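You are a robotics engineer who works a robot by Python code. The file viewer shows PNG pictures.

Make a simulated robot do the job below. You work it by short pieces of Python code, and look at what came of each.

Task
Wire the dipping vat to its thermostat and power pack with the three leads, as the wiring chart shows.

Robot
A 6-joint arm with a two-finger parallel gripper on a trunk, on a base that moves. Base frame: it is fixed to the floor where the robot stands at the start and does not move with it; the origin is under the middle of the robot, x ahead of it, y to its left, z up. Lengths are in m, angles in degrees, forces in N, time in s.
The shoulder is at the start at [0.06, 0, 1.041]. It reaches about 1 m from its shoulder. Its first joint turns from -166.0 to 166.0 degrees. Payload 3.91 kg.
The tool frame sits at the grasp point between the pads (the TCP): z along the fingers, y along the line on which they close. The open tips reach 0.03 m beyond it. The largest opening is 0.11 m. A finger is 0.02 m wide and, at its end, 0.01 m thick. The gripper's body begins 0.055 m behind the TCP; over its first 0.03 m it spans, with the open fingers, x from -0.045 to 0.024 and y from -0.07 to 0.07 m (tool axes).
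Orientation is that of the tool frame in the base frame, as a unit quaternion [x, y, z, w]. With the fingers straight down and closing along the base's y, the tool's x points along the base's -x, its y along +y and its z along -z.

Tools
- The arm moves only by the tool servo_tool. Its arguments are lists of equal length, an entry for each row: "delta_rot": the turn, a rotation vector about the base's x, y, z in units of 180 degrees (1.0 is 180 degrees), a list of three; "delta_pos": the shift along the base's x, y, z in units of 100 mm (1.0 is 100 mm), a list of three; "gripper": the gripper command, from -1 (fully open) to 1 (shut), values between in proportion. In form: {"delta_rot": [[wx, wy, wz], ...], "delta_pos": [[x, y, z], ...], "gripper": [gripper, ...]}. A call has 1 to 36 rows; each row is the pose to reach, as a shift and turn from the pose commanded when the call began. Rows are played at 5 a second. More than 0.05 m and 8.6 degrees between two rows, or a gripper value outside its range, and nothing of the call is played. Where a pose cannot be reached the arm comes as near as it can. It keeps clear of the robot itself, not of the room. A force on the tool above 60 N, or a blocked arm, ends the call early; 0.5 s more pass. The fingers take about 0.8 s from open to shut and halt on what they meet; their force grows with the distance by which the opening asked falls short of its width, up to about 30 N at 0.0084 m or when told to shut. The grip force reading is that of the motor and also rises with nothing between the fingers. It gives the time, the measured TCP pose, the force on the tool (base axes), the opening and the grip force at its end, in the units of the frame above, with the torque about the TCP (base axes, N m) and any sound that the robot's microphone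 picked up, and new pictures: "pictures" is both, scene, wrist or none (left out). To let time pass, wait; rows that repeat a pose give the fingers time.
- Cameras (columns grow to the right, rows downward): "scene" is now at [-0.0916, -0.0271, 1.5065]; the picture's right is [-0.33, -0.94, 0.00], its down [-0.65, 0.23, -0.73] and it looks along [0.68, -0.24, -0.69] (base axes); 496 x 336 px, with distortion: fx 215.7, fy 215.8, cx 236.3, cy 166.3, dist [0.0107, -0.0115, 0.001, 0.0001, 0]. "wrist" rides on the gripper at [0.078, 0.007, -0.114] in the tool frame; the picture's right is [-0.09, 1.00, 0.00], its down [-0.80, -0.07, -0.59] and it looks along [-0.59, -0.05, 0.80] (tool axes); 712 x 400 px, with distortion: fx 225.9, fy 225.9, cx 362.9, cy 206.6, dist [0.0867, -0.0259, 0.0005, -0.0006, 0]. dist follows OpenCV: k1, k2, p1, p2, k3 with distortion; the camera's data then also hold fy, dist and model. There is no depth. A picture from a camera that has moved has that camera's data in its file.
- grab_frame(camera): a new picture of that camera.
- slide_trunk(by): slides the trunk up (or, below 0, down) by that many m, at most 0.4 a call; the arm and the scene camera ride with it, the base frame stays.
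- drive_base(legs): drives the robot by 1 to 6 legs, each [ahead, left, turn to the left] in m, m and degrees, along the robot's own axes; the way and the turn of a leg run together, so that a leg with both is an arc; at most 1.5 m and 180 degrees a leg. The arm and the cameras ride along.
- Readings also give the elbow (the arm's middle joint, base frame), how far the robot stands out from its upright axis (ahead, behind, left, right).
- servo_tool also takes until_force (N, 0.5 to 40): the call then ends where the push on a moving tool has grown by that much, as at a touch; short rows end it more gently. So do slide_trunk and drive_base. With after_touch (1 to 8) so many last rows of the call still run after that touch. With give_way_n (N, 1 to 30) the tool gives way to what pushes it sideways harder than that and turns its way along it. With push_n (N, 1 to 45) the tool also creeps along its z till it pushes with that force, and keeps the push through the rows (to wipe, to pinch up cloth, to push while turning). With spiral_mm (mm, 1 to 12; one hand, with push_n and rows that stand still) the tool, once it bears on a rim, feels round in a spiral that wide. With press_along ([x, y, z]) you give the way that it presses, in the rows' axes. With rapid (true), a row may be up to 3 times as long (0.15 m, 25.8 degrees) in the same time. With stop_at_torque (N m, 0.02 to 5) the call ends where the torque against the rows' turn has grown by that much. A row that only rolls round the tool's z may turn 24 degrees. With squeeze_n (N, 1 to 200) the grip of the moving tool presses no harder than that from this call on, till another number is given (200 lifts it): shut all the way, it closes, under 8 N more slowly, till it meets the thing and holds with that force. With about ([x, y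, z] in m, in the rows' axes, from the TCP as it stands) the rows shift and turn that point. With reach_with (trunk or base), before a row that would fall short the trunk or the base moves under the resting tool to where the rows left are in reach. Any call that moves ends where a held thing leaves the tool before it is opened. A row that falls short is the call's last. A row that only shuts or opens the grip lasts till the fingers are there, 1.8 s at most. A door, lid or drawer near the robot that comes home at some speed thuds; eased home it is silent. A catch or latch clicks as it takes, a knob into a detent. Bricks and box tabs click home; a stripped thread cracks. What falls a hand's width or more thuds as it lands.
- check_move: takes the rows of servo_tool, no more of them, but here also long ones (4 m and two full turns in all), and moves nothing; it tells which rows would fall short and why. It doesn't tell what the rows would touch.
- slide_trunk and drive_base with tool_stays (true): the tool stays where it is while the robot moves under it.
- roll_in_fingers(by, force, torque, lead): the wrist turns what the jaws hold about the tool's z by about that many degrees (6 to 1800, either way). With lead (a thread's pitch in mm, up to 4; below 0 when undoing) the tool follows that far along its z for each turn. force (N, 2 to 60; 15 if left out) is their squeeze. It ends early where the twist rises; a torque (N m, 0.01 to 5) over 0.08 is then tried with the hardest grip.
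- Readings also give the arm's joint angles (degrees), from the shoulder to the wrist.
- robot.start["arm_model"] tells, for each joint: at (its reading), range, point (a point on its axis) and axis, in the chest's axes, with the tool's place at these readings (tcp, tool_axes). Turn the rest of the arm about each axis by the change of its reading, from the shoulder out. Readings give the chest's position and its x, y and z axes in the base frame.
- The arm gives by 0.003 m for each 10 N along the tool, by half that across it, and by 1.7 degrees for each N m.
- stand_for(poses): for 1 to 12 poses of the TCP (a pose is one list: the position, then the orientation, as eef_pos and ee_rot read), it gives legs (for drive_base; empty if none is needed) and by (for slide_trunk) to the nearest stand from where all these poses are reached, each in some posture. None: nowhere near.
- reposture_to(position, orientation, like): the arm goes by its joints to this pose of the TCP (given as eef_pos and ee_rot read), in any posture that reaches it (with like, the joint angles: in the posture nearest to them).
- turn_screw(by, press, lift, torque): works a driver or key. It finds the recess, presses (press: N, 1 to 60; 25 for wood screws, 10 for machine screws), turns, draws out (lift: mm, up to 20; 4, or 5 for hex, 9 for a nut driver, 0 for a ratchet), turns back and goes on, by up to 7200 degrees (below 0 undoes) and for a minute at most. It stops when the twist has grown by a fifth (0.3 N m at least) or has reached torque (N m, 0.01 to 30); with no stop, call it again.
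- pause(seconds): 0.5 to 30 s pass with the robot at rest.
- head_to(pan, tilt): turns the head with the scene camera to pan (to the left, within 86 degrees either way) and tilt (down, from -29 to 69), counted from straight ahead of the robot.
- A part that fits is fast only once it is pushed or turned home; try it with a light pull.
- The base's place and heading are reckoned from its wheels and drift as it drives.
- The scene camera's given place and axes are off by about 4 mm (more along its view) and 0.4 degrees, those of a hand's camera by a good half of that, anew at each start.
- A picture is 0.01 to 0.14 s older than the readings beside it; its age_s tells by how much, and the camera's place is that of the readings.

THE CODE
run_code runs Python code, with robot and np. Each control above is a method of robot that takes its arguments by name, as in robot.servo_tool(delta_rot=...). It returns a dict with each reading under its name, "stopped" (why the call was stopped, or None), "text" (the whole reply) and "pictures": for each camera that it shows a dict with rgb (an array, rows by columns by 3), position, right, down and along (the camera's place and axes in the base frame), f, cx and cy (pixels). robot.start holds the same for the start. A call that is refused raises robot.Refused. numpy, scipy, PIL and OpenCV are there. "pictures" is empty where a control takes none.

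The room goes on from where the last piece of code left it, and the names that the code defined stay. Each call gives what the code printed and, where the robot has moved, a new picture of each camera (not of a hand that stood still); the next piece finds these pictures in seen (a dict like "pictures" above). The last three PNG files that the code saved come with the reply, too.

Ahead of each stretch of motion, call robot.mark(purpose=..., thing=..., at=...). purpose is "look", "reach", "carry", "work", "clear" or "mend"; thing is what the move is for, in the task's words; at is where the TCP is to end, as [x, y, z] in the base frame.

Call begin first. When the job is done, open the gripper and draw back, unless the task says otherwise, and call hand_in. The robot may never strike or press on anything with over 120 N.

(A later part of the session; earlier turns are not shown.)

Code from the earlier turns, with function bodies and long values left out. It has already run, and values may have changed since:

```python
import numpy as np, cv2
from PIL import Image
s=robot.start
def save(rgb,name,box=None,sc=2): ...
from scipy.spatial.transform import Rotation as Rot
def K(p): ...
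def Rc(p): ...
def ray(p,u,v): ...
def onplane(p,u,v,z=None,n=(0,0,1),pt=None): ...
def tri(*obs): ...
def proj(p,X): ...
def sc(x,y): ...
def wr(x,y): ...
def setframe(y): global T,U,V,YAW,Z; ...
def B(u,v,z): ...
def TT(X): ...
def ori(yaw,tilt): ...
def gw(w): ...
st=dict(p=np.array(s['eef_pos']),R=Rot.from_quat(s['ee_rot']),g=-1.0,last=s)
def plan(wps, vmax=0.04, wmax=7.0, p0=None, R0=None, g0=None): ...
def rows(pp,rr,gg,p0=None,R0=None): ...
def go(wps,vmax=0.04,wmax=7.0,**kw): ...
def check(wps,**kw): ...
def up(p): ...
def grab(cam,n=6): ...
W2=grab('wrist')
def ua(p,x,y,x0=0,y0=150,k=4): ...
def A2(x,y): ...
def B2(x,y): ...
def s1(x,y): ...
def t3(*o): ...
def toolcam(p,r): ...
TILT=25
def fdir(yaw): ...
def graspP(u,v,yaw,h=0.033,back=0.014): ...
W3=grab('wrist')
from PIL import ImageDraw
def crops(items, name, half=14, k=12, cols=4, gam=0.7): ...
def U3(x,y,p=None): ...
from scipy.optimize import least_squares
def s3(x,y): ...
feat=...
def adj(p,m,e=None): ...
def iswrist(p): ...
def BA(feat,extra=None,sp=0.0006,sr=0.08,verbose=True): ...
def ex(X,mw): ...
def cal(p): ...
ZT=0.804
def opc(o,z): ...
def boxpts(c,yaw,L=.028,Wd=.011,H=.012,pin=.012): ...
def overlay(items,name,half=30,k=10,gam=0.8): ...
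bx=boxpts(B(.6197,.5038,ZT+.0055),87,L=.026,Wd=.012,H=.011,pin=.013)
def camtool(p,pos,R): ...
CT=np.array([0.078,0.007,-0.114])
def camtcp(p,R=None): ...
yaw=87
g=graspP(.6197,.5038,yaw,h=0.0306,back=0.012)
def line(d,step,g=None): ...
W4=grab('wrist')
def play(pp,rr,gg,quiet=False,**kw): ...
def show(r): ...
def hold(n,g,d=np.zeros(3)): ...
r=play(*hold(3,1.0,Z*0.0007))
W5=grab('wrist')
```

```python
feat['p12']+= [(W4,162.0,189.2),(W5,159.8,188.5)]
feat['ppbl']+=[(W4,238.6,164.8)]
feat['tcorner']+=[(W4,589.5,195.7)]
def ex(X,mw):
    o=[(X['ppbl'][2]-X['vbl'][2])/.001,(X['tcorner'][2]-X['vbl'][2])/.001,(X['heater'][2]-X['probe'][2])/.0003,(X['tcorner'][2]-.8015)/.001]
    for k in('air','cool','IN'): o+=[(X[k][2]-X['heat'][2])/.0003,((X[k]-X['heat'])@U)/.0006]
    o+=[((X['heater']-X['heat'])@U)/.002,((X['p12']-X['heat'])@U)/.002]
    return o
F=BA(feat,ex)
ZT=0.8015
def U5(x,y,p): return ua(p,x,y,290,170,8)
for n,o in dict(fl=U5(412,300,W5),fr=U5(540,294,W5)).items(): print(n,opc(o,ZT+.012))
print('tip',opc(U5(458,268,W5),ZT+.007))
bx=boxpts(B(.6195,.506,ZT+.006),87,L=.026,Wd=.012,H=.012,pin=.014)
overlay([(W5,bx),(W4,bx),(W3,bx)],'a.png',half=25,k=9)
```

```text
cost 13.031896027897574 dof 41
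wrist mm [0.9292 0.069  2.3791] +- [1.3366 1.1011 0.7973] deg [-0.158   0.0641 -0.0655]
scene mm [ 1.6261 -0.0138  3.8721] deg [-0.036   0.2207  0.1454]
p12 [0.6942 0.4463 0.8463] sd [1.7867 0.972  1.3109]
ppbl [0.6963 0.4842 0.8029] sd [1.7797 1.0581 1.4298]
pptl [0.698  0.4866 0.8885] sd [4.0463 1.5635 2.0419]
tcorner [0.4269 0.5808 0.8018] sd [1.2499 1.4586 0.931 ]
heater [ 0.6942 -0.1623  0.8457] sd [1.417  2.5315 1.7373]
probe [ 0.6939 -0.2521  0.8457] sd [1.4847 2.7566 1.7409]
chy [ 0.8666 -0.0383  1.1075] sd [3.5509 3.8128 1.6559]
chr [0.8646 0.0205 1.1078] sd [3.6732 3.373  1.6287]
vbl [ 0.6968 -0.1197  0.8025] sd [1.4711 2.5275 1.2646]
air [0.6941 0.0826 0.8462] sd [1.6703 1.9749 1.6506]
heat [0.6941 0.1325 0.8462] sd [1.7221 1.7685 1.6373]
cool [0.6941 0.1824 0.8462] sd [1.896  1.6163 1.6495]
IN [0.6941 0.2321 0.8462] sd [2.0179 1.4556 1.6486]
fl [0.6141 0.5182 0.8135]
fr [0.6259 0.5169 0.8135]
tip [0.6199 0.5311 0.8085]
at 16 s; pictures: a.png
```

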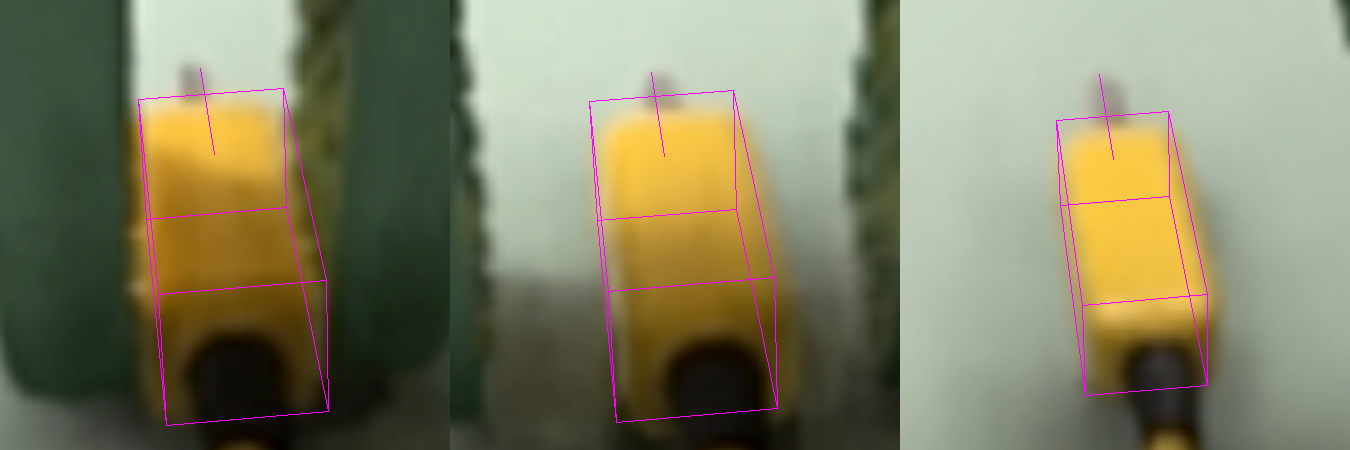

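```python
am=s['arm_model'];CH=np.array([0.001,0.001,1.042])
def fk(q):
    p=np.array(am['tcp']);R=np.array(am['tool_axes']).T
    for j in (6,5,4,3,1,0):
        ax=np.array(am['axis'][j]);ax/=np.linalg.norm(ax);M=Rot.from_rotvec(ax*np.radians(q[j]-am['at'][j])).as_matrix();c=np.array(am['point'][j])
        p=c+M@(p-c);R=M@R
    return p+CH,R
def ik(p,R,q0):
    idx=[0,1,3,4,5,6]
    def f(x):
        q=np.zeros(7);q[idx]=x;a,b=fk(q);return np.r_[(a-p)*5,Rot.from_matrix(b@R.as_matrix().T).as_rotvec(),(x-np.array(q0)[idx])*1e-5]
    q=np.zeros(7);q[idx]=least_squares(f,np.array(q0)[idx]).x;return q
def joints(pl,q=None,every=2):
    q=st['last']['joint angles'] if q is None else q;Q=[np.array(q)]
    for i in range(len(pl[0])): Q.append(ik(pl[0][i],pl[1][i],Q[-1]))
    Q=np.array(Q);print(Q[::every][:,[0,1,3,4,5,6]].round(0));print('end',Q[-1].round(0),'max step',np.abs(np.diff(Q,axis=0)).max(0).round(1));return Q[-1]
SOCK=dict(WAX=.0327,HEAT=.1325,IN=.2321,PROBE=-.2521,HEATER=-.1623,V24=.376);UF=.695;ZS=.846
tgt=B(.638,SOCK['WAX'],ZS+.0253)
wps=[(B(.614,.475,.872),ori(82,TILT),1),(B(.605,.28,.90),ori(38,TILT),1),(B(.615,.075,.882),ori(4,TILT),1),(tgt,ori(0,TILT),1)]
pl=plan(wps,vmax=0.028,wmax=6);joints(pl);check(wps,vmax=0.028,wmax=6)
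```

```text
[[-10.  68.  47.  24.  50. -61.]
 [ -9.  64.  51.  23.  49. -58.]
 [ -8.  59.  60.  21.  42. -48.]
 [ -6.  54.  69.  18.  35. -38.]
 [ -3.  50.  77.  14.  29. -28.]
 [  0.  48.  83.   9.  24. -16.]
 [  4.  46.  89.   4.  20.  -7.]
 [  9.  45.  94.  -2.  16.   3.]
 [ 14.  45.  96. -10.  14.  14.]
 [ 19.  48.  94. -14.  14.  21.]
 [ 22.  50.  91. -13.  15.  19.]]
end [ 22.  50.   0.  91. -13.  15.  19.] max step [2.5 3.  0.  4.6 4.2 3.6 6.3]
20 rows
every row is in reach
at 16 s; pictures: scene, wrist
```

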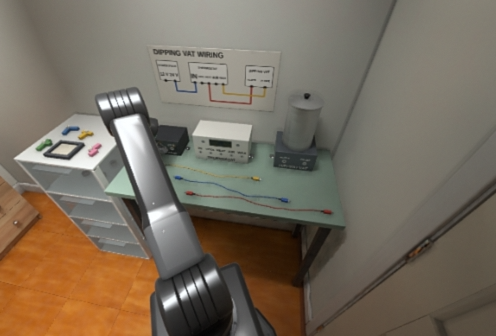

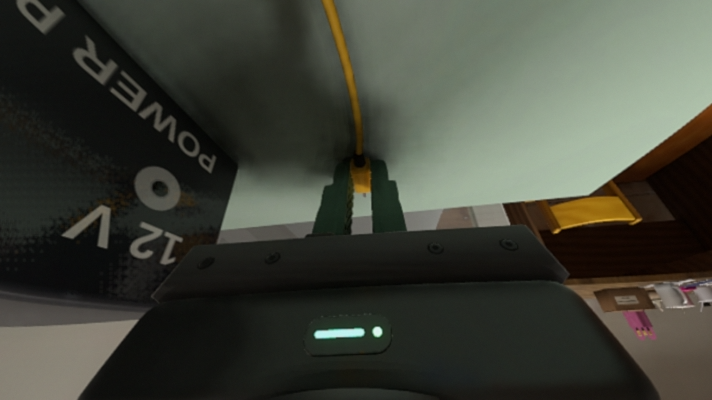

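```python
robot.mark(purpose='carry',thing='yellow lead to the thermostat WAX socket',at=B(.669,SOCK['WAX'],ZS+.0253).tolist())
r=play(*pl)
W6=grab('wrist');S6=grab('scene');print('cam tcp',TT(camtcp(W6)))
save(up(W6),'a.png',(230,150,470,290),6)
save(S6['rgb'],'b.png',(150,110,345,230),6)
```

```text
t 21.3 stopped None | uvz [0.6372 0.0334 0.8709] err mm [-0.8  0.7 -0.4] rot err 0.2 | F uvz [ 0.   0.  -0.3] tq [-0.03 -0.01  0.01] w 0.0118 gf 30.3 | q [21.6, 49.3, 0.0, 91.4, -12.3, 14.7, 19.0]
cam tcp [0.639  0.0319 0.8721]
at 21 s; pictures: scene, wrist, a.png, b.png
```

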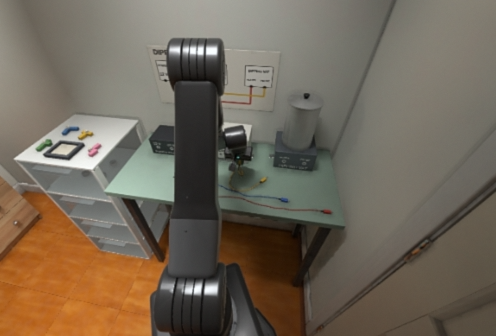

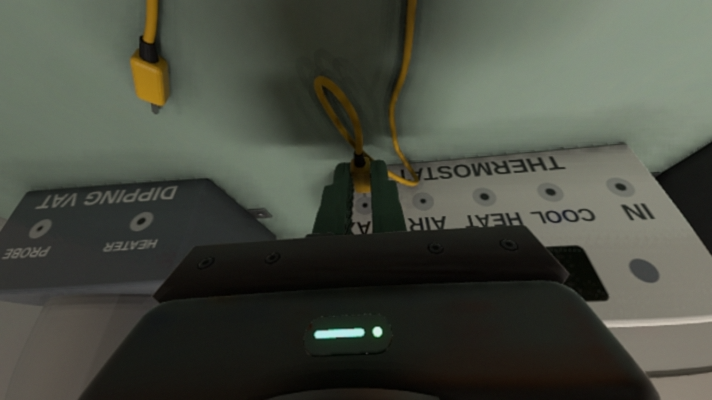

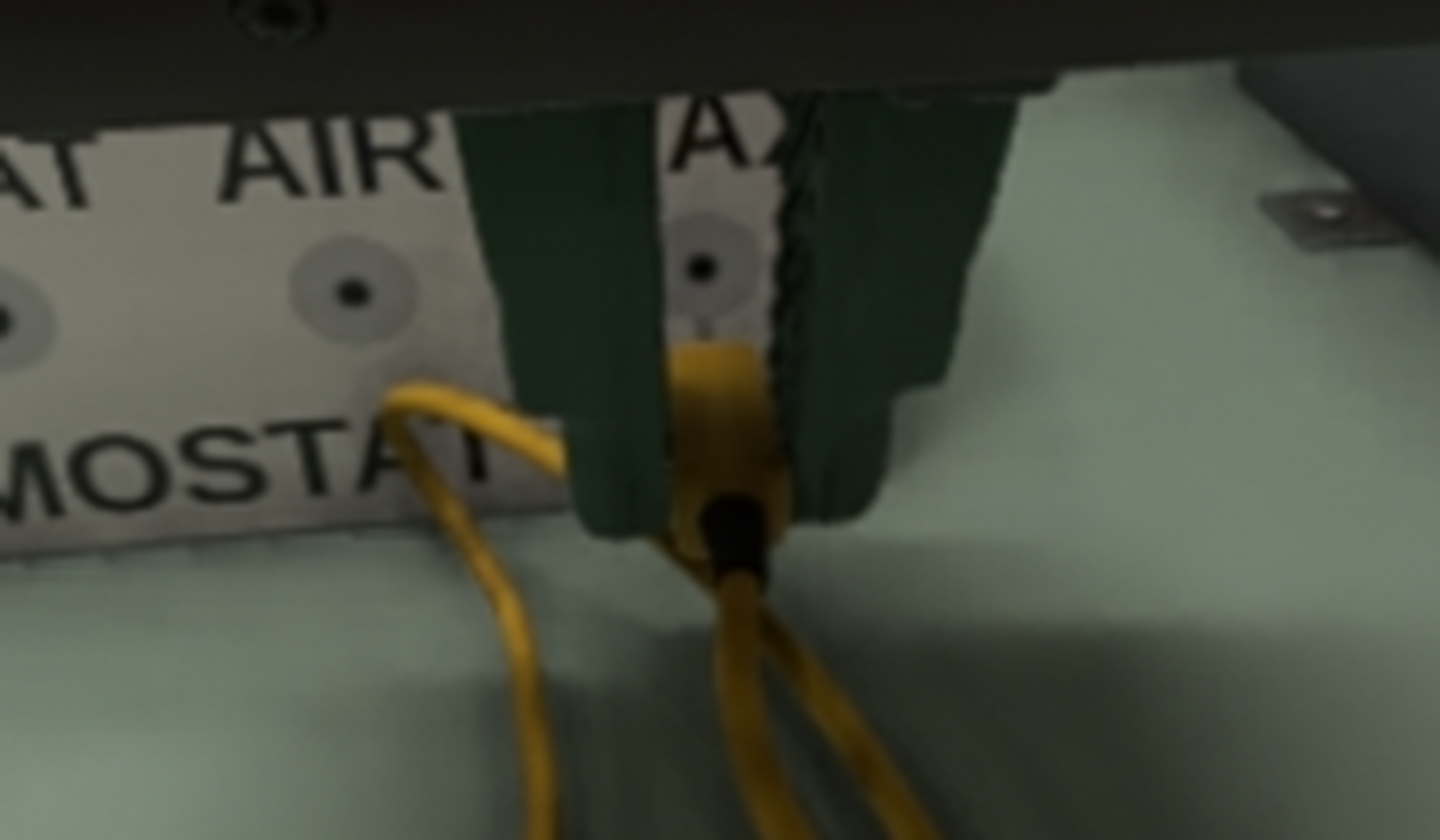

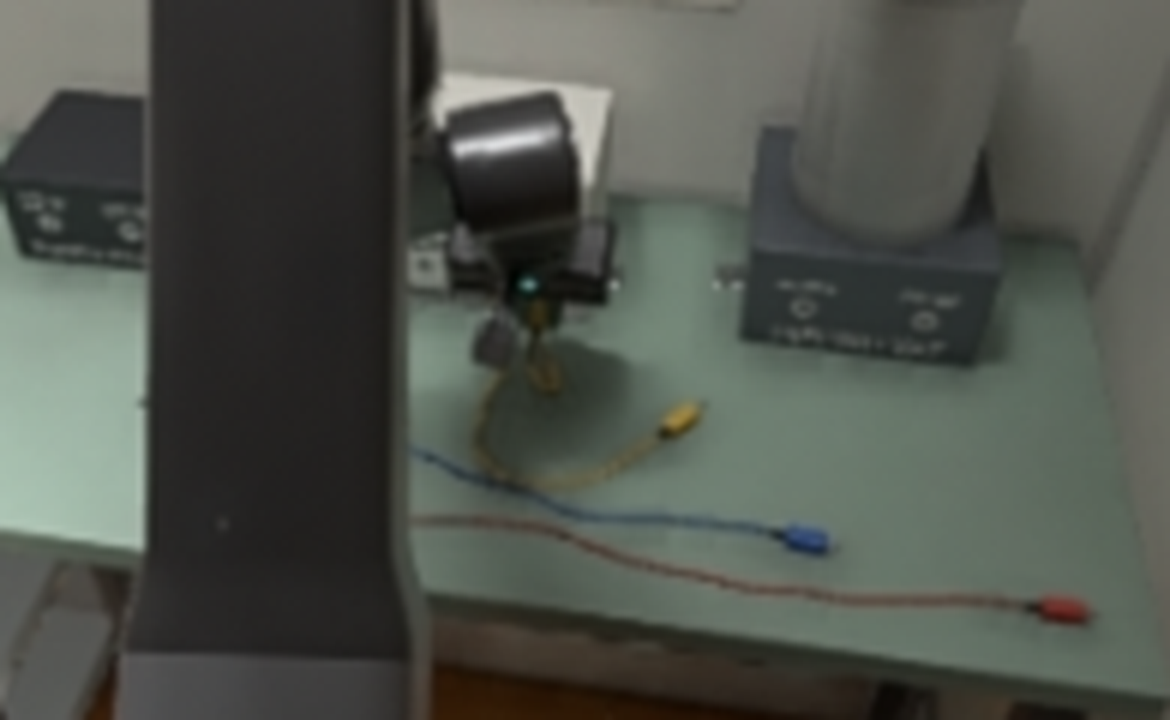

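```python
def blob(p,u,v,rad=4,dark=True):
    g=p['rgb'].astype(float).mean(2)
    for _ in range(4):
        y,x=np.mgrid[int(round(v))-rad-1:int(round(v))+rad+2,int(round(u))-rad-1:int(round(u))+rad+2];a=g[y,x];m=np.hypot(x-u,y-v)<=rad
        hi=np.percentile(a[m],75);lo=a[m].min();w=np.clip((hi-a)/(hi-lo)-0.35,0,None)*m
        u,v=(w*x).sum()/w.sum(),(w*y).sum()/w.sum()
    return (p,u,v)
new=dict(wax=blob(W6,364.5,205),air=blob(W6,423,201),heat=blob(W6,484.5,196),cool=blob(W6,551,191,5),IN=blob(W6,622,187,5),heater=blob(W6,141,221,3),probe=blob(W6,40,229,3))
for k in('air','heat','cool','IN'): feat[k][0]=blob(*feat[k][0],rad=3)
crops([(k,*o) for k,o in new.items()],'a.png',half=14,k=10)
for k,o in new.items():
    if k in feat: feat[k].append(o)
F=BA(feat,ex)
uf=np.mean([TT(F[k])[0] for k in('air','heat')])
Xw=onplane(cal(W6),*new['wax'][1:],n=U,pt=B(uf,0,0));print('wax',TT(Xw))
# pin in the hand, by the same camera
def U6(x,y,p): return ua(p,x,y,230,150,6)
print('pin px now',U6(704,324,W6)[1:],'at pick',U5(458,268,W5)[1:])
print('tip if level',TT(onplane(cal(W6),*U6(704,324,W6)[1:],z=0.8713-.0253+.001)))
print('tip at pick',opc(U5(458,268,W5),ZT+.007),'cam z',cal(W5)['position'][2],cal(W6)['position'][2],cal(W4)['position'][2])
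```

```text
cost 14.013972322618272 dof 53
wrist mm [ 1.0398 -0.0447  2.1629] +- [1.1629 1.0566 0.7477] deg [-0.1689  0.0332 -0.0784]
scene mm [1.8306 0.0243 3.1685] deg [-0.0393  0.258   0.1023]
p12 [0.6944 0.4462 0.8462] sd [1.5802 0.9253 1.2554]
ppbl [0.6964 0.4841 0.8028] sd [1.6616 1.0173 1.4051]
pptl [0.6982 0.4867 0.8884] sd [3.8503 1.5486 1.9805]
tcorner [0.4269 0.5806 0.8017] sd [1.1447 1.3674 0.9258]
heater [ 0.6945 -0.1633  0.8457] sd [1.1256 1.8734 1.403 ]
probe [ 0.6944 -0.2532  0.8456] sd [1.1904 2.0571 1.4041]
chy [ 0.867  -0.0389  1.1077] sd [3.4257 3.543  1.5588]
chr [0.8649 0.02   1.108 ] sd [3.5584 3.1453 1.5431]
vbl [ 0.6972 -0.1205  0.8023] sd [1.2945 2.2048 1.2518]
air [0.6949 0.0817 0.8454] sd [1.2065 1.2376 1.2212]
heat [0.6949 0.1317 0.8454] sd [1.1901 1.1481 1.2048]
cool [0.6949 0.1819 0.8454] sd [1.3057 1.089  1.2153]
IN [0.6949 0.2319 0.8454] sd [1.3529 1.0616 1.2128]
wax [0.6949 0.0313 0.8455]
pin px now (364.1666666666667, 195.5) at pick (364.25, 196.0)
tip if level [0.677  0.0322 0.847 ]
tip at pick [0.6198 0.531  0.8085] cam z 0.9028582433803795 0.9414619298082736 0.9020620170637981
at 21 s; pictures: a.png
```

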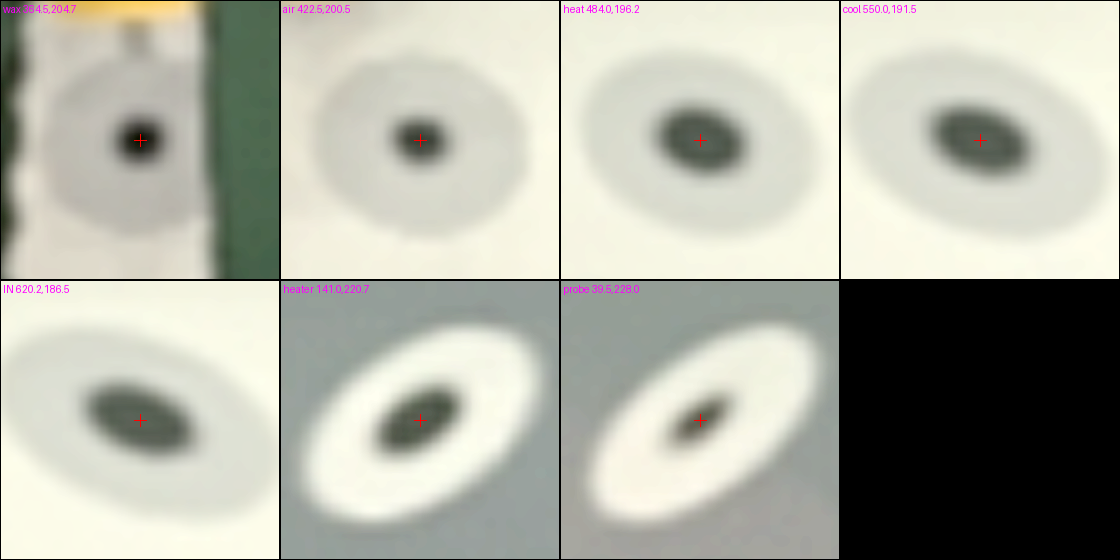

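```python
def pushrows(dv,dz,gap,depth,step=0.0015):
    # line up in the first rows, then go straight in
    us=list(np.linspace(0,gap-0.003,5)[1:]);us+=list(np.arange(gap-0.003+step,gap+depth+1e-6,step))
    us=np.array(us);k=np.clip(us/((gap-0.003)*0.6),0,1)
    pp=st['p']+np.outer(us,U)+np.outer(k,V*dv+Z*dz)
    return pp,Rot.concatenate([st['R']]*len(us)),np.ones(len(us))
robot.mark(purpose='work',thing='yellow plug into the thermostat WAX socket',at=B(.669,.0318,.8708).tolist())
r=play(*pushrows(-.0009,-.0005,.018,.019),until_force=12)
W7=grab('wrist');print('cam tcp',TT(camtcp(W7)));print(r['text'])
save(up(W7),'a.png',(290,170,410,290),8)
```

```text
t 25.2 stopped stopped in row 17: the force on the tool changed by as much as was asked; the commanded pose now lies on the row's line, as far along as the tool got | uvz [0.6653 0.0325 0.8697] err mm [-0.   0.7 -1.1] rot err 0.38 | F uvz [ 2.9 -1.9 -0.8] tq [-0.02 -0.03 -0.05] w 0.0118 gf 30.2 | q [21.9, 51.5, 0.0, 85.7, -9.7, 18.3, 16.2]
cam tcp [0.6666 0.0311 0.8709]
t: 25.2
eef_pos: [0.5964, -0.2967, 0.8697]
ee_rot: [0.249, 0.944, -0.053, 0.208]
force: [1.6, -3.1, -0.8]
ft_torque: [-0.03, -0.02, -0.05]
gripper_width: 0.0118
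grasp_force: 30.2
joint angles: [21.9, 51.5, 0.0, 85.7, -9.7, 18.3, 16.2]
elbow: [0.3414, -0.1171, 1.348]
joints allow a turn about the tool's z of: [150.0, -190.0]
trunk travel left (down, up): [-0.456, 0.084]
robot x, y, heading: [0.0016, -0.0027, -0.3]
stands out: [0.623, 0.28, 0.28, 0.346]
chest position: [0.0016, -0.0012, 1.0411]
chest axes: [[1.0, -0.0001, -0.0015], [0.0001, 1.0, 0.0011], [0.0015, -0.0011, 1.0]]
head pan, tilt: [-19.5, 43.4]
stopped in row 17: the force on the tool changed by as much as was asked; the commanded pose now lies on the row's line, as far along as the tool got
at 25 s; pictures: scene, wrist, a.png
```

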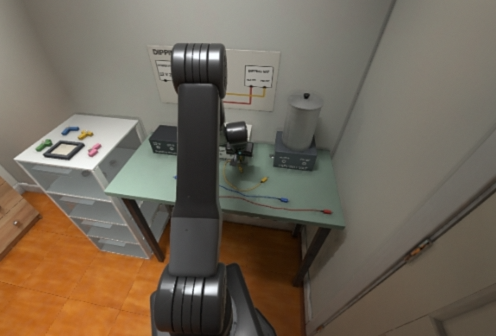

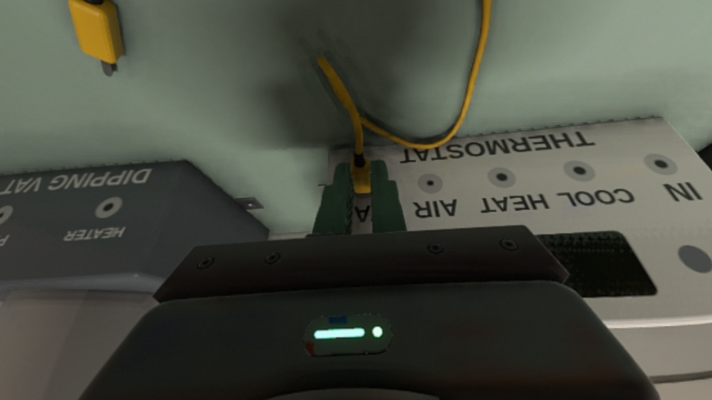

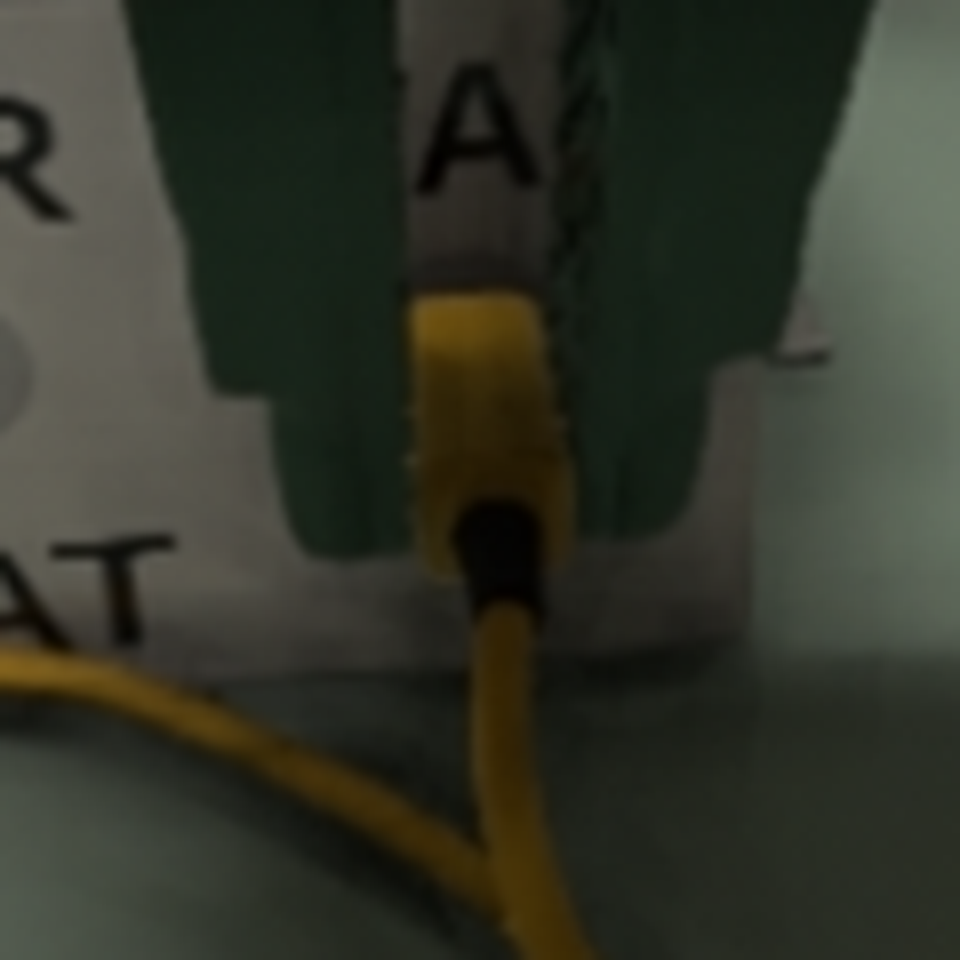

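```python
def seq(ds,g=1.0):
    ds=np.array(ds);return st['p']+ds,Rot.concatenate([st['R']]*len(ds)),np.full(len(ds),g)
r=play(*seq([U*d for d in(.0015,.003,.0045,.0045,.0045)]))
W8=grab('wrist');print('cam tcp',TT(camtcp(W8)));print(r['text'])
save(up(W8),'a.png',(290,170,410,290),8)
for p,g0 in((W7,(430,183)),(W8,(431,181))):
    o=blob(p,*g0,3);print(o[1:],TT(onplane(cal(p),*o[1:],z=.8454)))
```

```text
t 26.3 stopped None | uvz [0.6657 0.0324 0.87  ] err mm [-4.1  0.6 -0.8] rot err 0.71 | F uvz [-9.6 -1.4  1. ] tq [-0.09  0.18 -0.04] w 0.0118 gf 30.0 | q [22.0, 51.7, 0.0, 84.9, -8.8, 19.2, 14.9]
    mean force [-8.47, 2.83, 0.97]
cam tcp [0.6674 0.0312 0.873 ]
t: 26.3
eef_pos: [0.5967, -0.297, 0.87]
ee_rot: [0.247, 0.946, -0.052, 0.204]
force: [-9.1, 3.5, 1.0]
mean force: [-8.47, 2.83, 0.97]
ft_torque: [0.01, 0.2, -0.04]
gripper_width: 0.0118
grasp_force: 30.0
joint angles: [22.0, 51.7, 0.0, 84.9, -8.8, 19.2, 14.9]
elbow: [0.3466, -0.1156, 1.3433]
joints allow a turn about the tool's z of: [160.0, -190.0]
trunk travel left (down, up): [-0.456, 0.084]
robot x, y, heading: [0.0012, -0.0025, -0.3]
stands out: [0.623, 0.28, 0.28, 0.346]
chest position: [0.0001, -0.0009, 1.0403]
chest axes: [[1.0, 0.0001, -0.0005], [-0.0001, 1.0, 0.0005], [0.0005, -0.0005, 1.0]]
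head pan, tilt: [-19.5, 43.4]
(np.float64(429.8318584070797), np.float64(182.6283185840708)) [0.6944 0.0809 0.8454]
(np.float64(429.91572067423465), np.float64(182.64103887168906)) [0.6951 0.0821 0.8454]
at 26 s; pictures: scene, wrist, a.png
```

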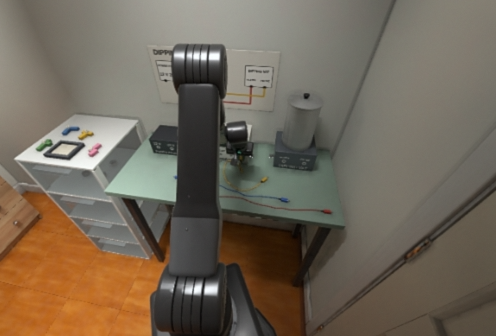

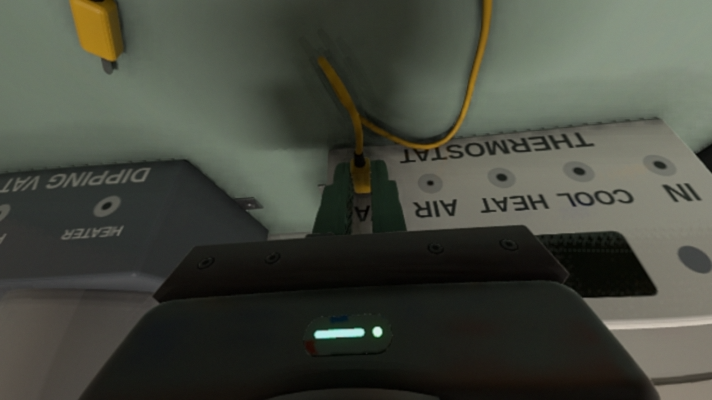

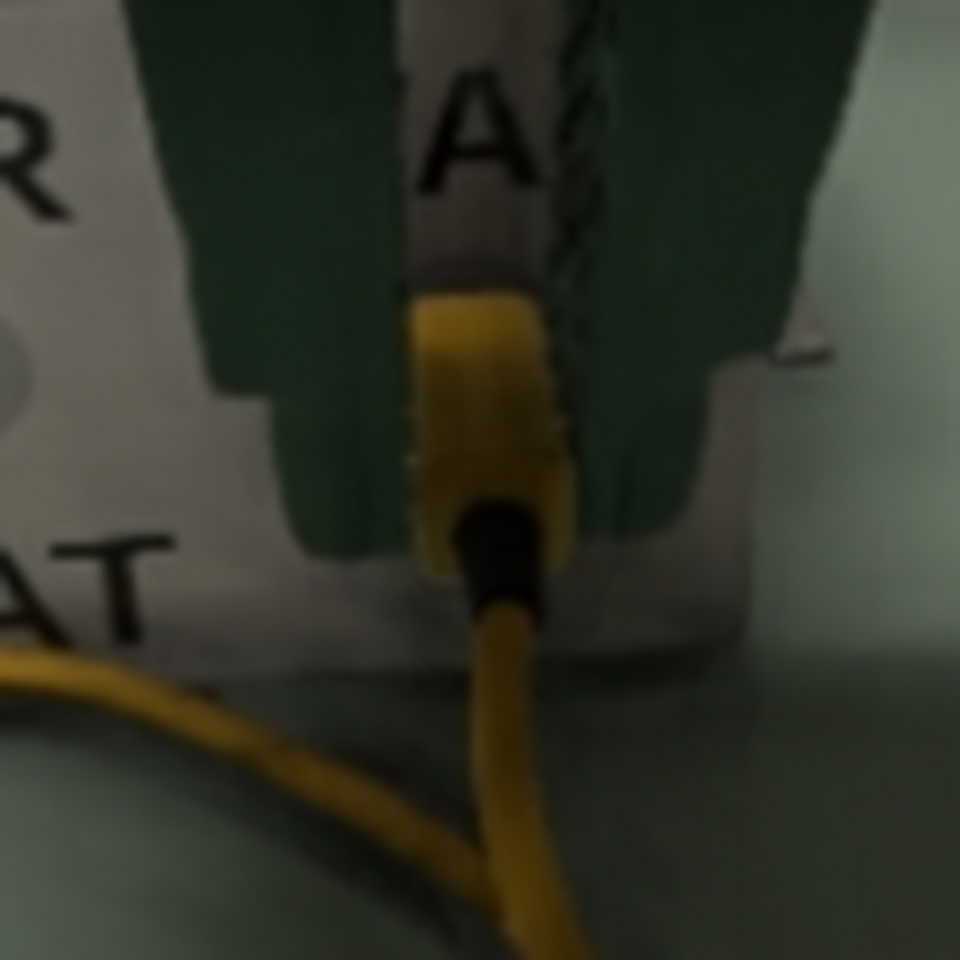

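```python
for p in (W7,W8):
    o=blob(p,430,183,3);c=cal(p);air=onplane(c,*o[1:],n=U,pt=B(UF,0,0))
    e=onplane(c,*U5(476,292,p)[1:],n=U,pt=B(UF,0,0));rg=onplane(c,*U5(474,256,p)[1:],n=U,pt=B(UF,0,0))
    print('edge above axis mm',(e-air)[2]*1e3,'ring top',(rg-air)[2]*1e3,'dv',(e-air)@V*1e3)
    print('ring of AIR', [(onplane(c,o[1],o[2]+d,n=U,pt=B(UF,0,0))-air)[2]*1e3 for d in(10,11,12)])
crops([('air',W8,429.9,182.6),('wax',W8,362,186),('yR',W8,105,50),('yR',W6,152,90)],'a.png',half=30,k=8,cols=2)
save(up(W2),'b.png',(490,255,545,290),20)
```

```text
edge above axis mm 4.34997217303934 ring top 8.326536770610238 dv -51.25186216424267
ring of AIR [np.float64(8.687592618985551), np.float64(9.53423495883088), np.float64(10.37693709694365)]
edge above axis mm 4.6656646947822455 ring top 8.66347258656841 dv -51.39707870121804
ring of AIR [np.float64(8.763849280471359), np.float64(9.617341927592227), np.float64(10.46676003211977)]
at 26 s; pictures: a.png, b.png
```

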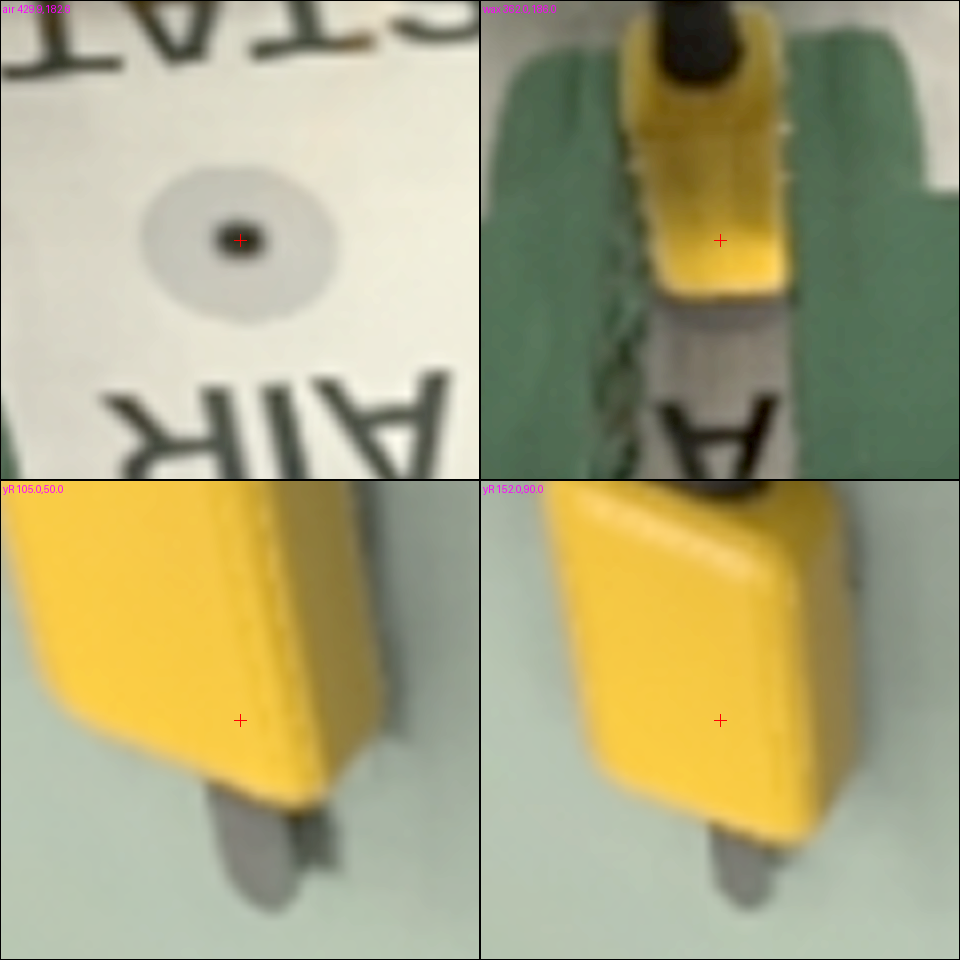

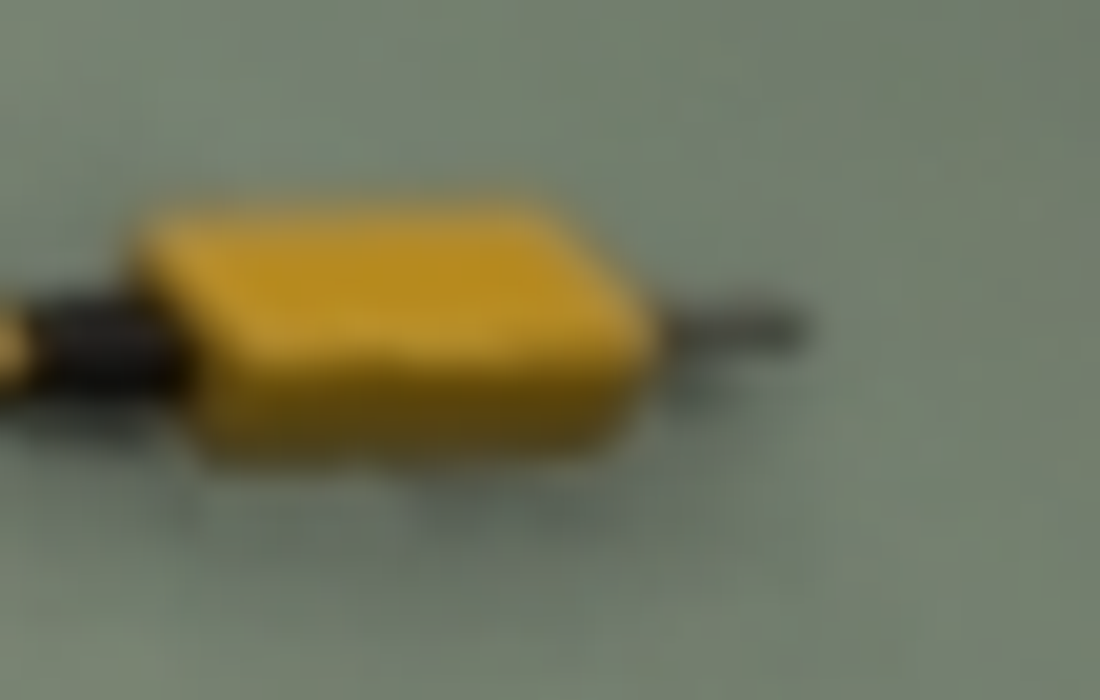

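```python
def depth(p,guess,rad=3,z=.8454):
    # how far the reference hole lies ahead of the finger tips, from the picture alone
    o=blob(p,*guess,rad);return np.round(o[1:],2)
r=play(*seq([U*d for d in(.002,.004,.004,.004)]))
W9=grab('wrist',3);print('cam tcp',TT(camtcp(W9)),depth(W9,(430,183)))
r=play(*seq([U*d for d in(-.004,-.008,-.009,-.009,-.009)]))
W10=grab('wrist',3);print('cam tcp',TT(camtcp(W10)),depth(W10,(430,183)))
im=np.hstack([up(p)[170:290,290:410] for p in(W8,W9,W10)]);save((255*(im/255.)**.6).astype(np.uint8),'a.png',None,4.5)
```

```text
t 27.2 stopped None | uvz [0.6679 0.0323 0.8706] err mm [-5.9  0.5 -0.2] rot err 0.68 | F uvz [-14.1  -1.5   4.3] tq [-0.02  0.15 -0.08] w 0.0118 gf 30.3 | q [22.0, 52.0, 0.0, 84.4, -8.5, 19.6, 14.7]
    mean force [-12.52, 5.87, 4.07]
    heard snap
cam tcp [0.6695 0.0313 0.8732] [430.22 181.13]
t 28.5 stopped None | uvz [0.667  0.0305 0.8703] err mm [ 2.2 -1.3 -0.5] rot err 0.43 | F uvz [ 7.7 -0.9 -1.3] tq [-0.01 -0.13 -0.02] w 0.0118 gf 29.8 | q [22.0, 51.5, 0.0, 85.7, -9.4, 17.7, 15.4]
    mean force [3.86, -3.27, -1.07]
cam tcp [0.6677 0.0315 0.8693] [430.3  181.44]
at 29 s; pictures: scene, wrist, a.png
```

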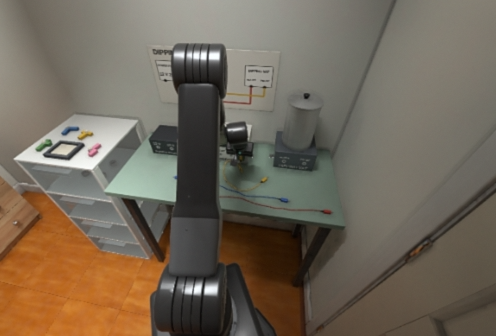

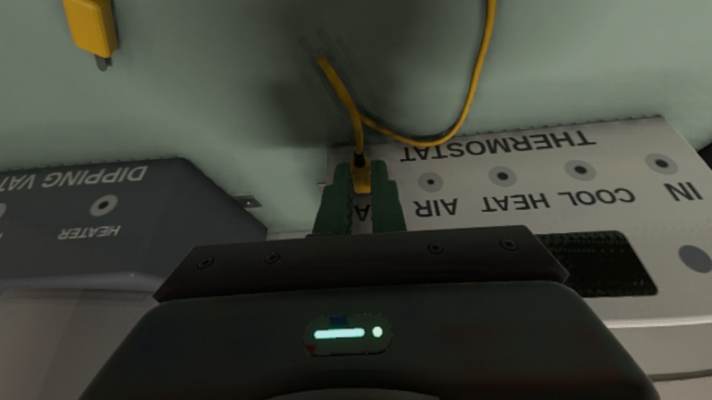

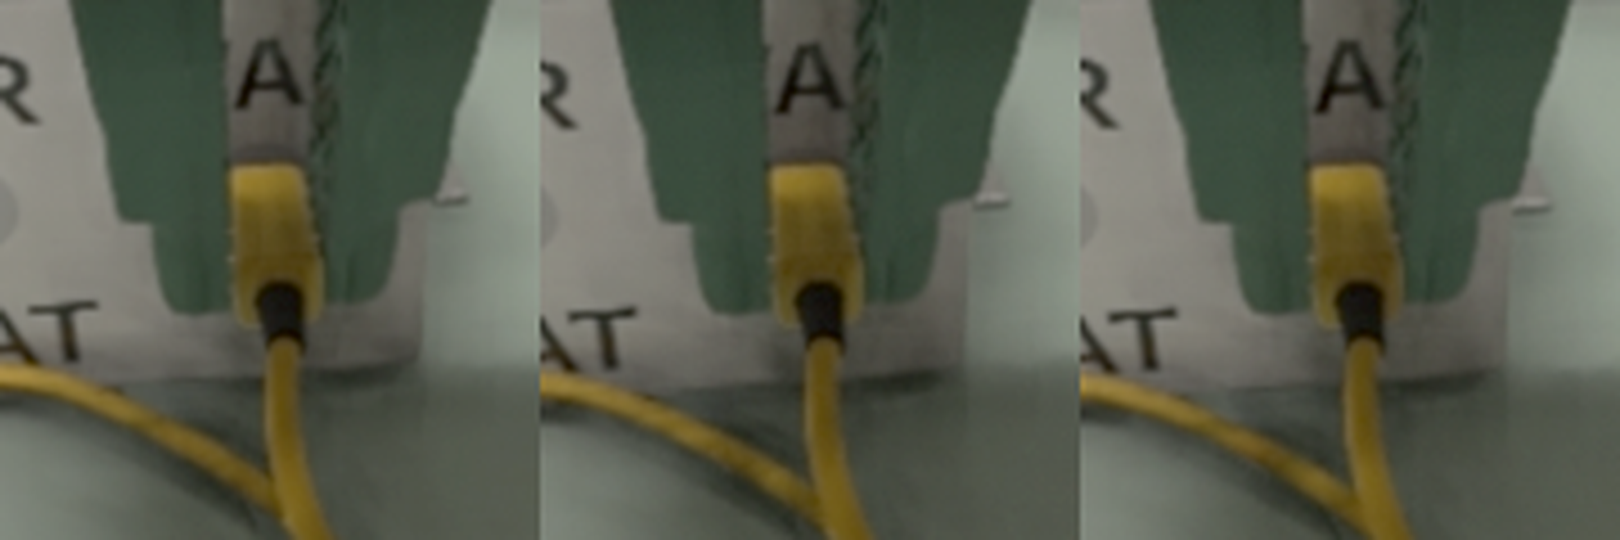

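```python
def topview(p,uc,vc,hu=0.06,hv=0.06,z=None,res=0.0002,gam=0.7,grid=0.01):
    # picture laid flat on a level plane: up = toward the wall, left = left
    z=ZT+.011 if z is None else z
    us=uc+hu-np.arange(int(2*hu/res))*res;vs=vc+hv-np.arange(int(2*hv/res))*res
    uu,vv=np.meshgrid(us,vs,indexing='ij');X=np.stack([uu,vv,np.full_like(uu,z)],-1).reshape(-1,3)@T.T
    c=cal(p);d=(X-c['position'])@Rc(c);ok=(d[:,2]>0.01)&(np.hypot(d[:,0],d[:,1])<1.9*d[:,2])
    x=d[:,0]/d[:,2];y=d[:,1]/d[:,2];r2=x*x+y*y;k1,k2,p1,p2,_=c['dist'];f=1+k1*r2+k2*r2*r2
    mu=c['f']*(x*f+2*p1*x*y+p2*(r2+2*x*x))+c['cx'];mv=c['fy']*(y*f+p1*(r2+2*y*y)+2*p2*x*y)+c['cy'];mu[~ok]=-10
    im=cv2.remap(p['rgb'],mu.reshape(uu.shape).astype('f4'),mv.reshape(uu.shape).astype('f4'),cv2.INTER_CUBIC)
    im=Image.fromarray((255*(im/255.)**gam).astype(np.uint8));dr=ImageDraw.Draw(im)
    for a in np.arange(np.ceil((uc-hu)/grid),(uc+hu)/grid)*grid:
        yy=(uc+hu-a)/res;dr.line([0,yy,8,yy],fill=(255,0,0));dr.text((10,yy-5),f'{a:.2f}',fill=(255,0,0))
        for b in np.arange(np.ceil((vc-hv)/grid),(vc+hv)/grid)*grid:
            xx=(vc+hv-b)/res;dr.ellipse([xx-1,yy-1,xx+1,yy+1],fill=(255,0,255))
    for b in np.arange(np.ceil((vc-hv)/grid),(vc+hv)/grid)*grid:
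        xx=(vc+hv-b)/res;dr.text((xx-12,2),f'{b:.2f}',fill=(255,0,0))
    return im
def side(ims,name):
    out=Image.new('RGB',(sum(i.width for i in ims),max(i.height for i in ims)));x=0
    for i in ims: out.paste(i,(x,0));x+=i.width
    out.save(name)
side([topview(W6,.6,-.06,.05,.05),topview(W10,.6,-.06,.05,.05)],'a.png')
S10=grab('scene');topview(S10,.58,.08,.18,.5,z=ZT+.003,res=0.0007,grid=.05).save('b.png')
```

```text
at 29 s; pictures: a.png, b.png
```

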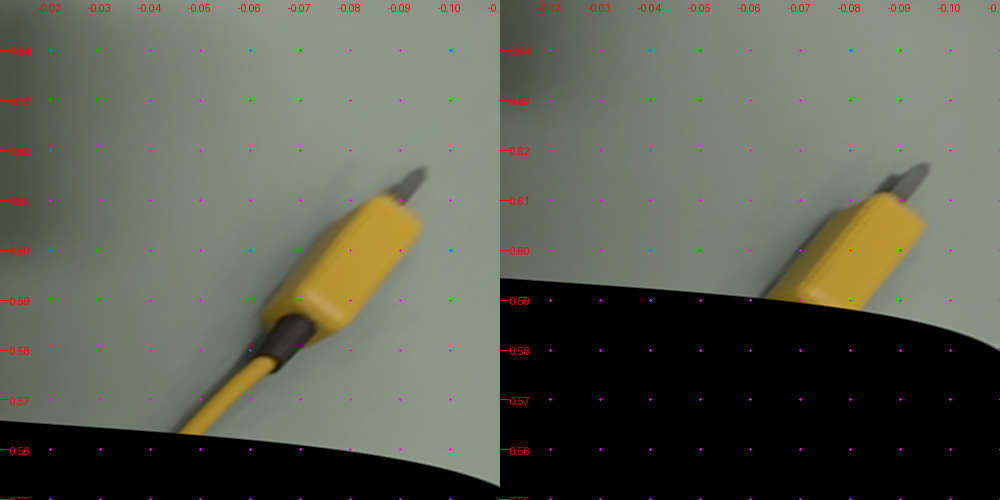

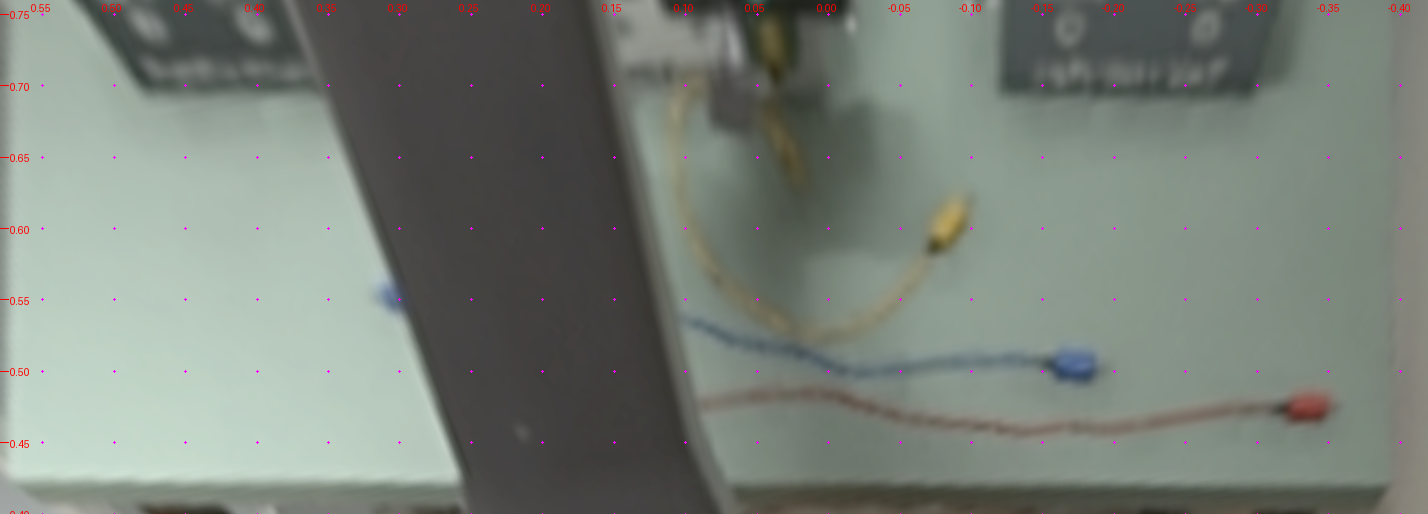

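```python
HG=0.0318
def release(w=0.03):
    return play(*(st['p']+np.array([U*.002]*3),Rot.concatenate([st['R']]*3),np.full(3,gw(w))))
def reachwps(u,v,yaw,w=0.028):
    g=graspP(u,v,yaw,h=HG,back=0.012)
    return g,[(g+Z*0.035-fdir(yaw)*0.004,ori(yaw,TILT),gw(w)),(g,ori(yaw,TILT),gw(w))]
robot.mark(purpose='clear',thing='yellow plug in the WAX socket',at=B(.652,.0318,.905).tolist())
release()
yaw=-40;g,w2=reachwps(.598,-.082,yaw)
wps=[(B(.655,.0318,.897),ori(0,TILT),gw(.03)),(B(.615,-.025,.90),ori(-22,TILT),gw(.03))]+w2
pl=plan(wps,vmax=0.02,wmax=6);joints(pl)
robot.mark(purpose='reach',thing='yellow lead, other plug',at=g.tolist())
r=play(*pl)
W11=grab('wrist');print('cam tcp',TT(camtcp(W11)))
save(up(W11),'a.png',(290,170,410,290),6)
side([topview(W11,.598,-.082,.04,.04)],'b.png')
```

```text
t 29.2 stopped None | uvz [0.6654 0.0321 0.8706] err mm [-1.4  0.3 -0.2] rot err 0.26 | F uvz [-1.2 -0.5  0.7] tq [ 0.   -0.01 -0.01] w 0.0299 gf 0.0 | q [22.0, 51.6, 0.0, 85.5, -9.2, 18.4, 15.2]
    mean force [1.15, -1.21, -0.48]
[[ 22.  52.  86.  -9.  18.  15.]
 [ 22.  49.  87.  -9.  20.  15.]
 [ 22.  47.  91. -20.  18.  33.]
 [ 25.  46.  96. -34.  17.  53.]
 [ 28.  45. 101. -46.  17.  73.]
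 [ 31.  48. 103. -60.  17.  93.]
 [ 33.  52. 103. -73.  15. 106.]]
end [ 33.  53.   0. 103. -77.  15. 110.] max step [ 1.9  2.   0.   2.7  7.8  1.2 11.2]
t 32.3 stopped None | uvz [ 0.5889 -0.0737  0.8342] err mm [0.1 0.6 0.9] rot err 0.47 | F uvz [ 0.   0.1 -0.7] tq [-0.02 -0.    0.01] w 0.0278 gf 0.1 | q [32.9, 52.4, 0.0, 103.1, -74.2, 14.8, 107.2]
cam tcp [ 0.589  -0.0762  0.8355]
at 32 s; pictures: scene, wrist, a.png, b.png
```

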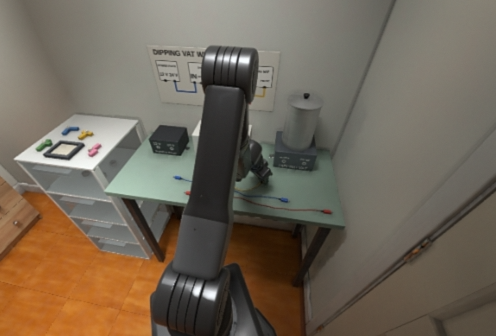

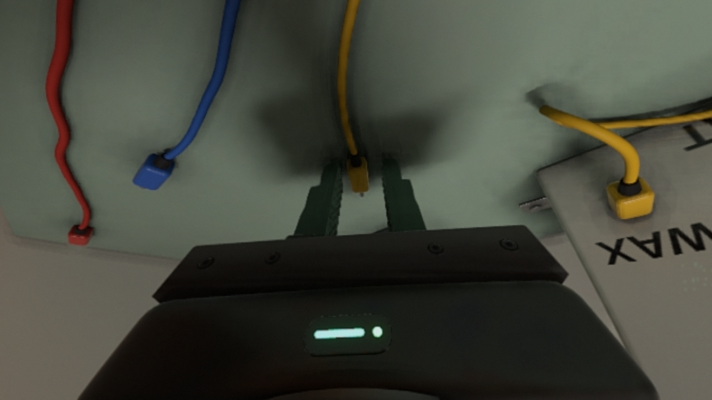

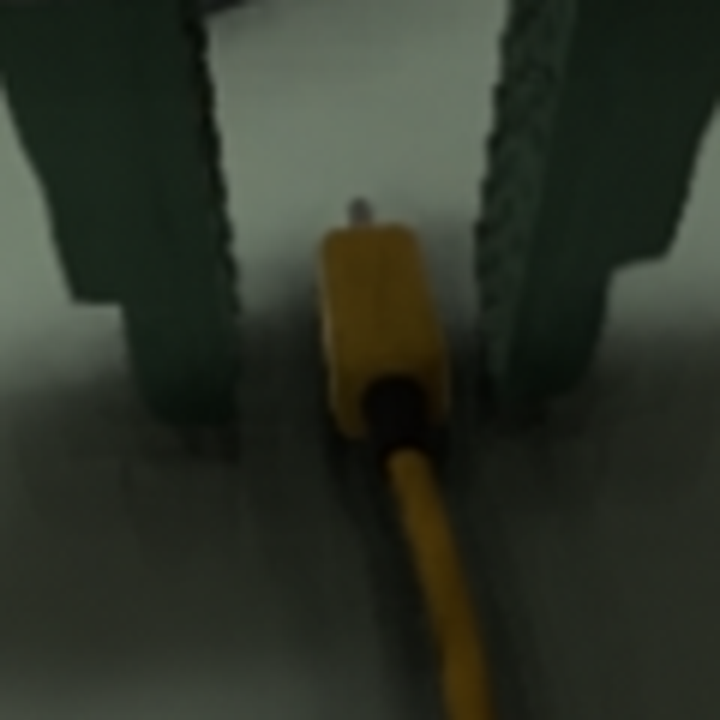

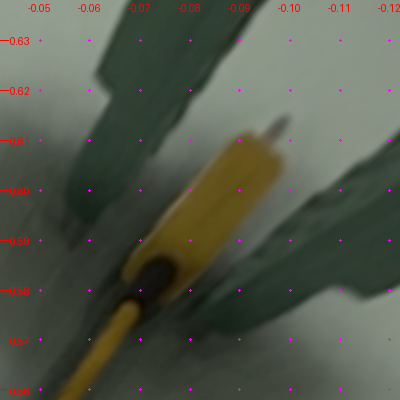

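```python
r=play(*hold(2,1.0,-Z*0.0008))
W12=grab('wrist');print('cam tcp',TT(camtcp(W12)));PICK=W12;PZ=st['p'][2]
im=np.hstack([up(p)[170:290,290:410] for p in(W5,W12)]);save((255*(im/255.)**.6).astype(np.uint8),'a.png',None,6)
ZS=.8455
tgt=B(.638,-.2532,ZS+.0253)
wps=[(B(.594,-.088,.862),ori(-37,TILT),1),(B(.608,-.19,.88),ori(-14,TILT),1),(tgt,ori(0,TILT),1)]
pl=plan(wps,vmax=0.022,wmax=5);joints(pl,every=1)
```

```text
t 33.3 stopped None | uvz [ 0.5888 -0.0738  0.8318] err mm [ 0.   0.5 -0.7] rot err 0.54 | F uvz [0.6 0.7 2.2] tq [-0.02 -0.   -0.01] w 0.012 gf 30.0 | q [33.5, 52.5, 0.0, 103.5, -77.8, 14.2, 110.5]
cam tcp [ 0.5883 -0.0747  0.8333]
[[ 34.  52. 104. -78.  14. 110.]
 [ 33.  52. 103. -73.  15. 105.]
 [ 33.  50. 102. -64.  15.  94.]
 [ 34.  49. 101. -58.  14.  84.]
 [ 36.  49. 100. -49.  13.  70.]
 [ 38.  48.  97. -35.  13.  50.]
 [ 40.  48.  93. -18.  14.  27.]
 [ 43.  49.  89.  -5.  17.   7.]
 [ 46.  50.  85.   4.  20.  -8.]
 [ 48.  51.  81.  11.  24. -19.]
 [ 50.  53.  77.  15.  27. -28.]
 [ 52.  54.  73.  18.  30. -35.]
 [ 53.  55.  72.  19.  31. -38.]]
end [ 53.  55.   0.  72.  19.  31. -38.] max step [ 2.8  1.8  0.   4.2 16.8  3.5 22.9]
at 33 s; pictures: scene, wrist, a.png
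```

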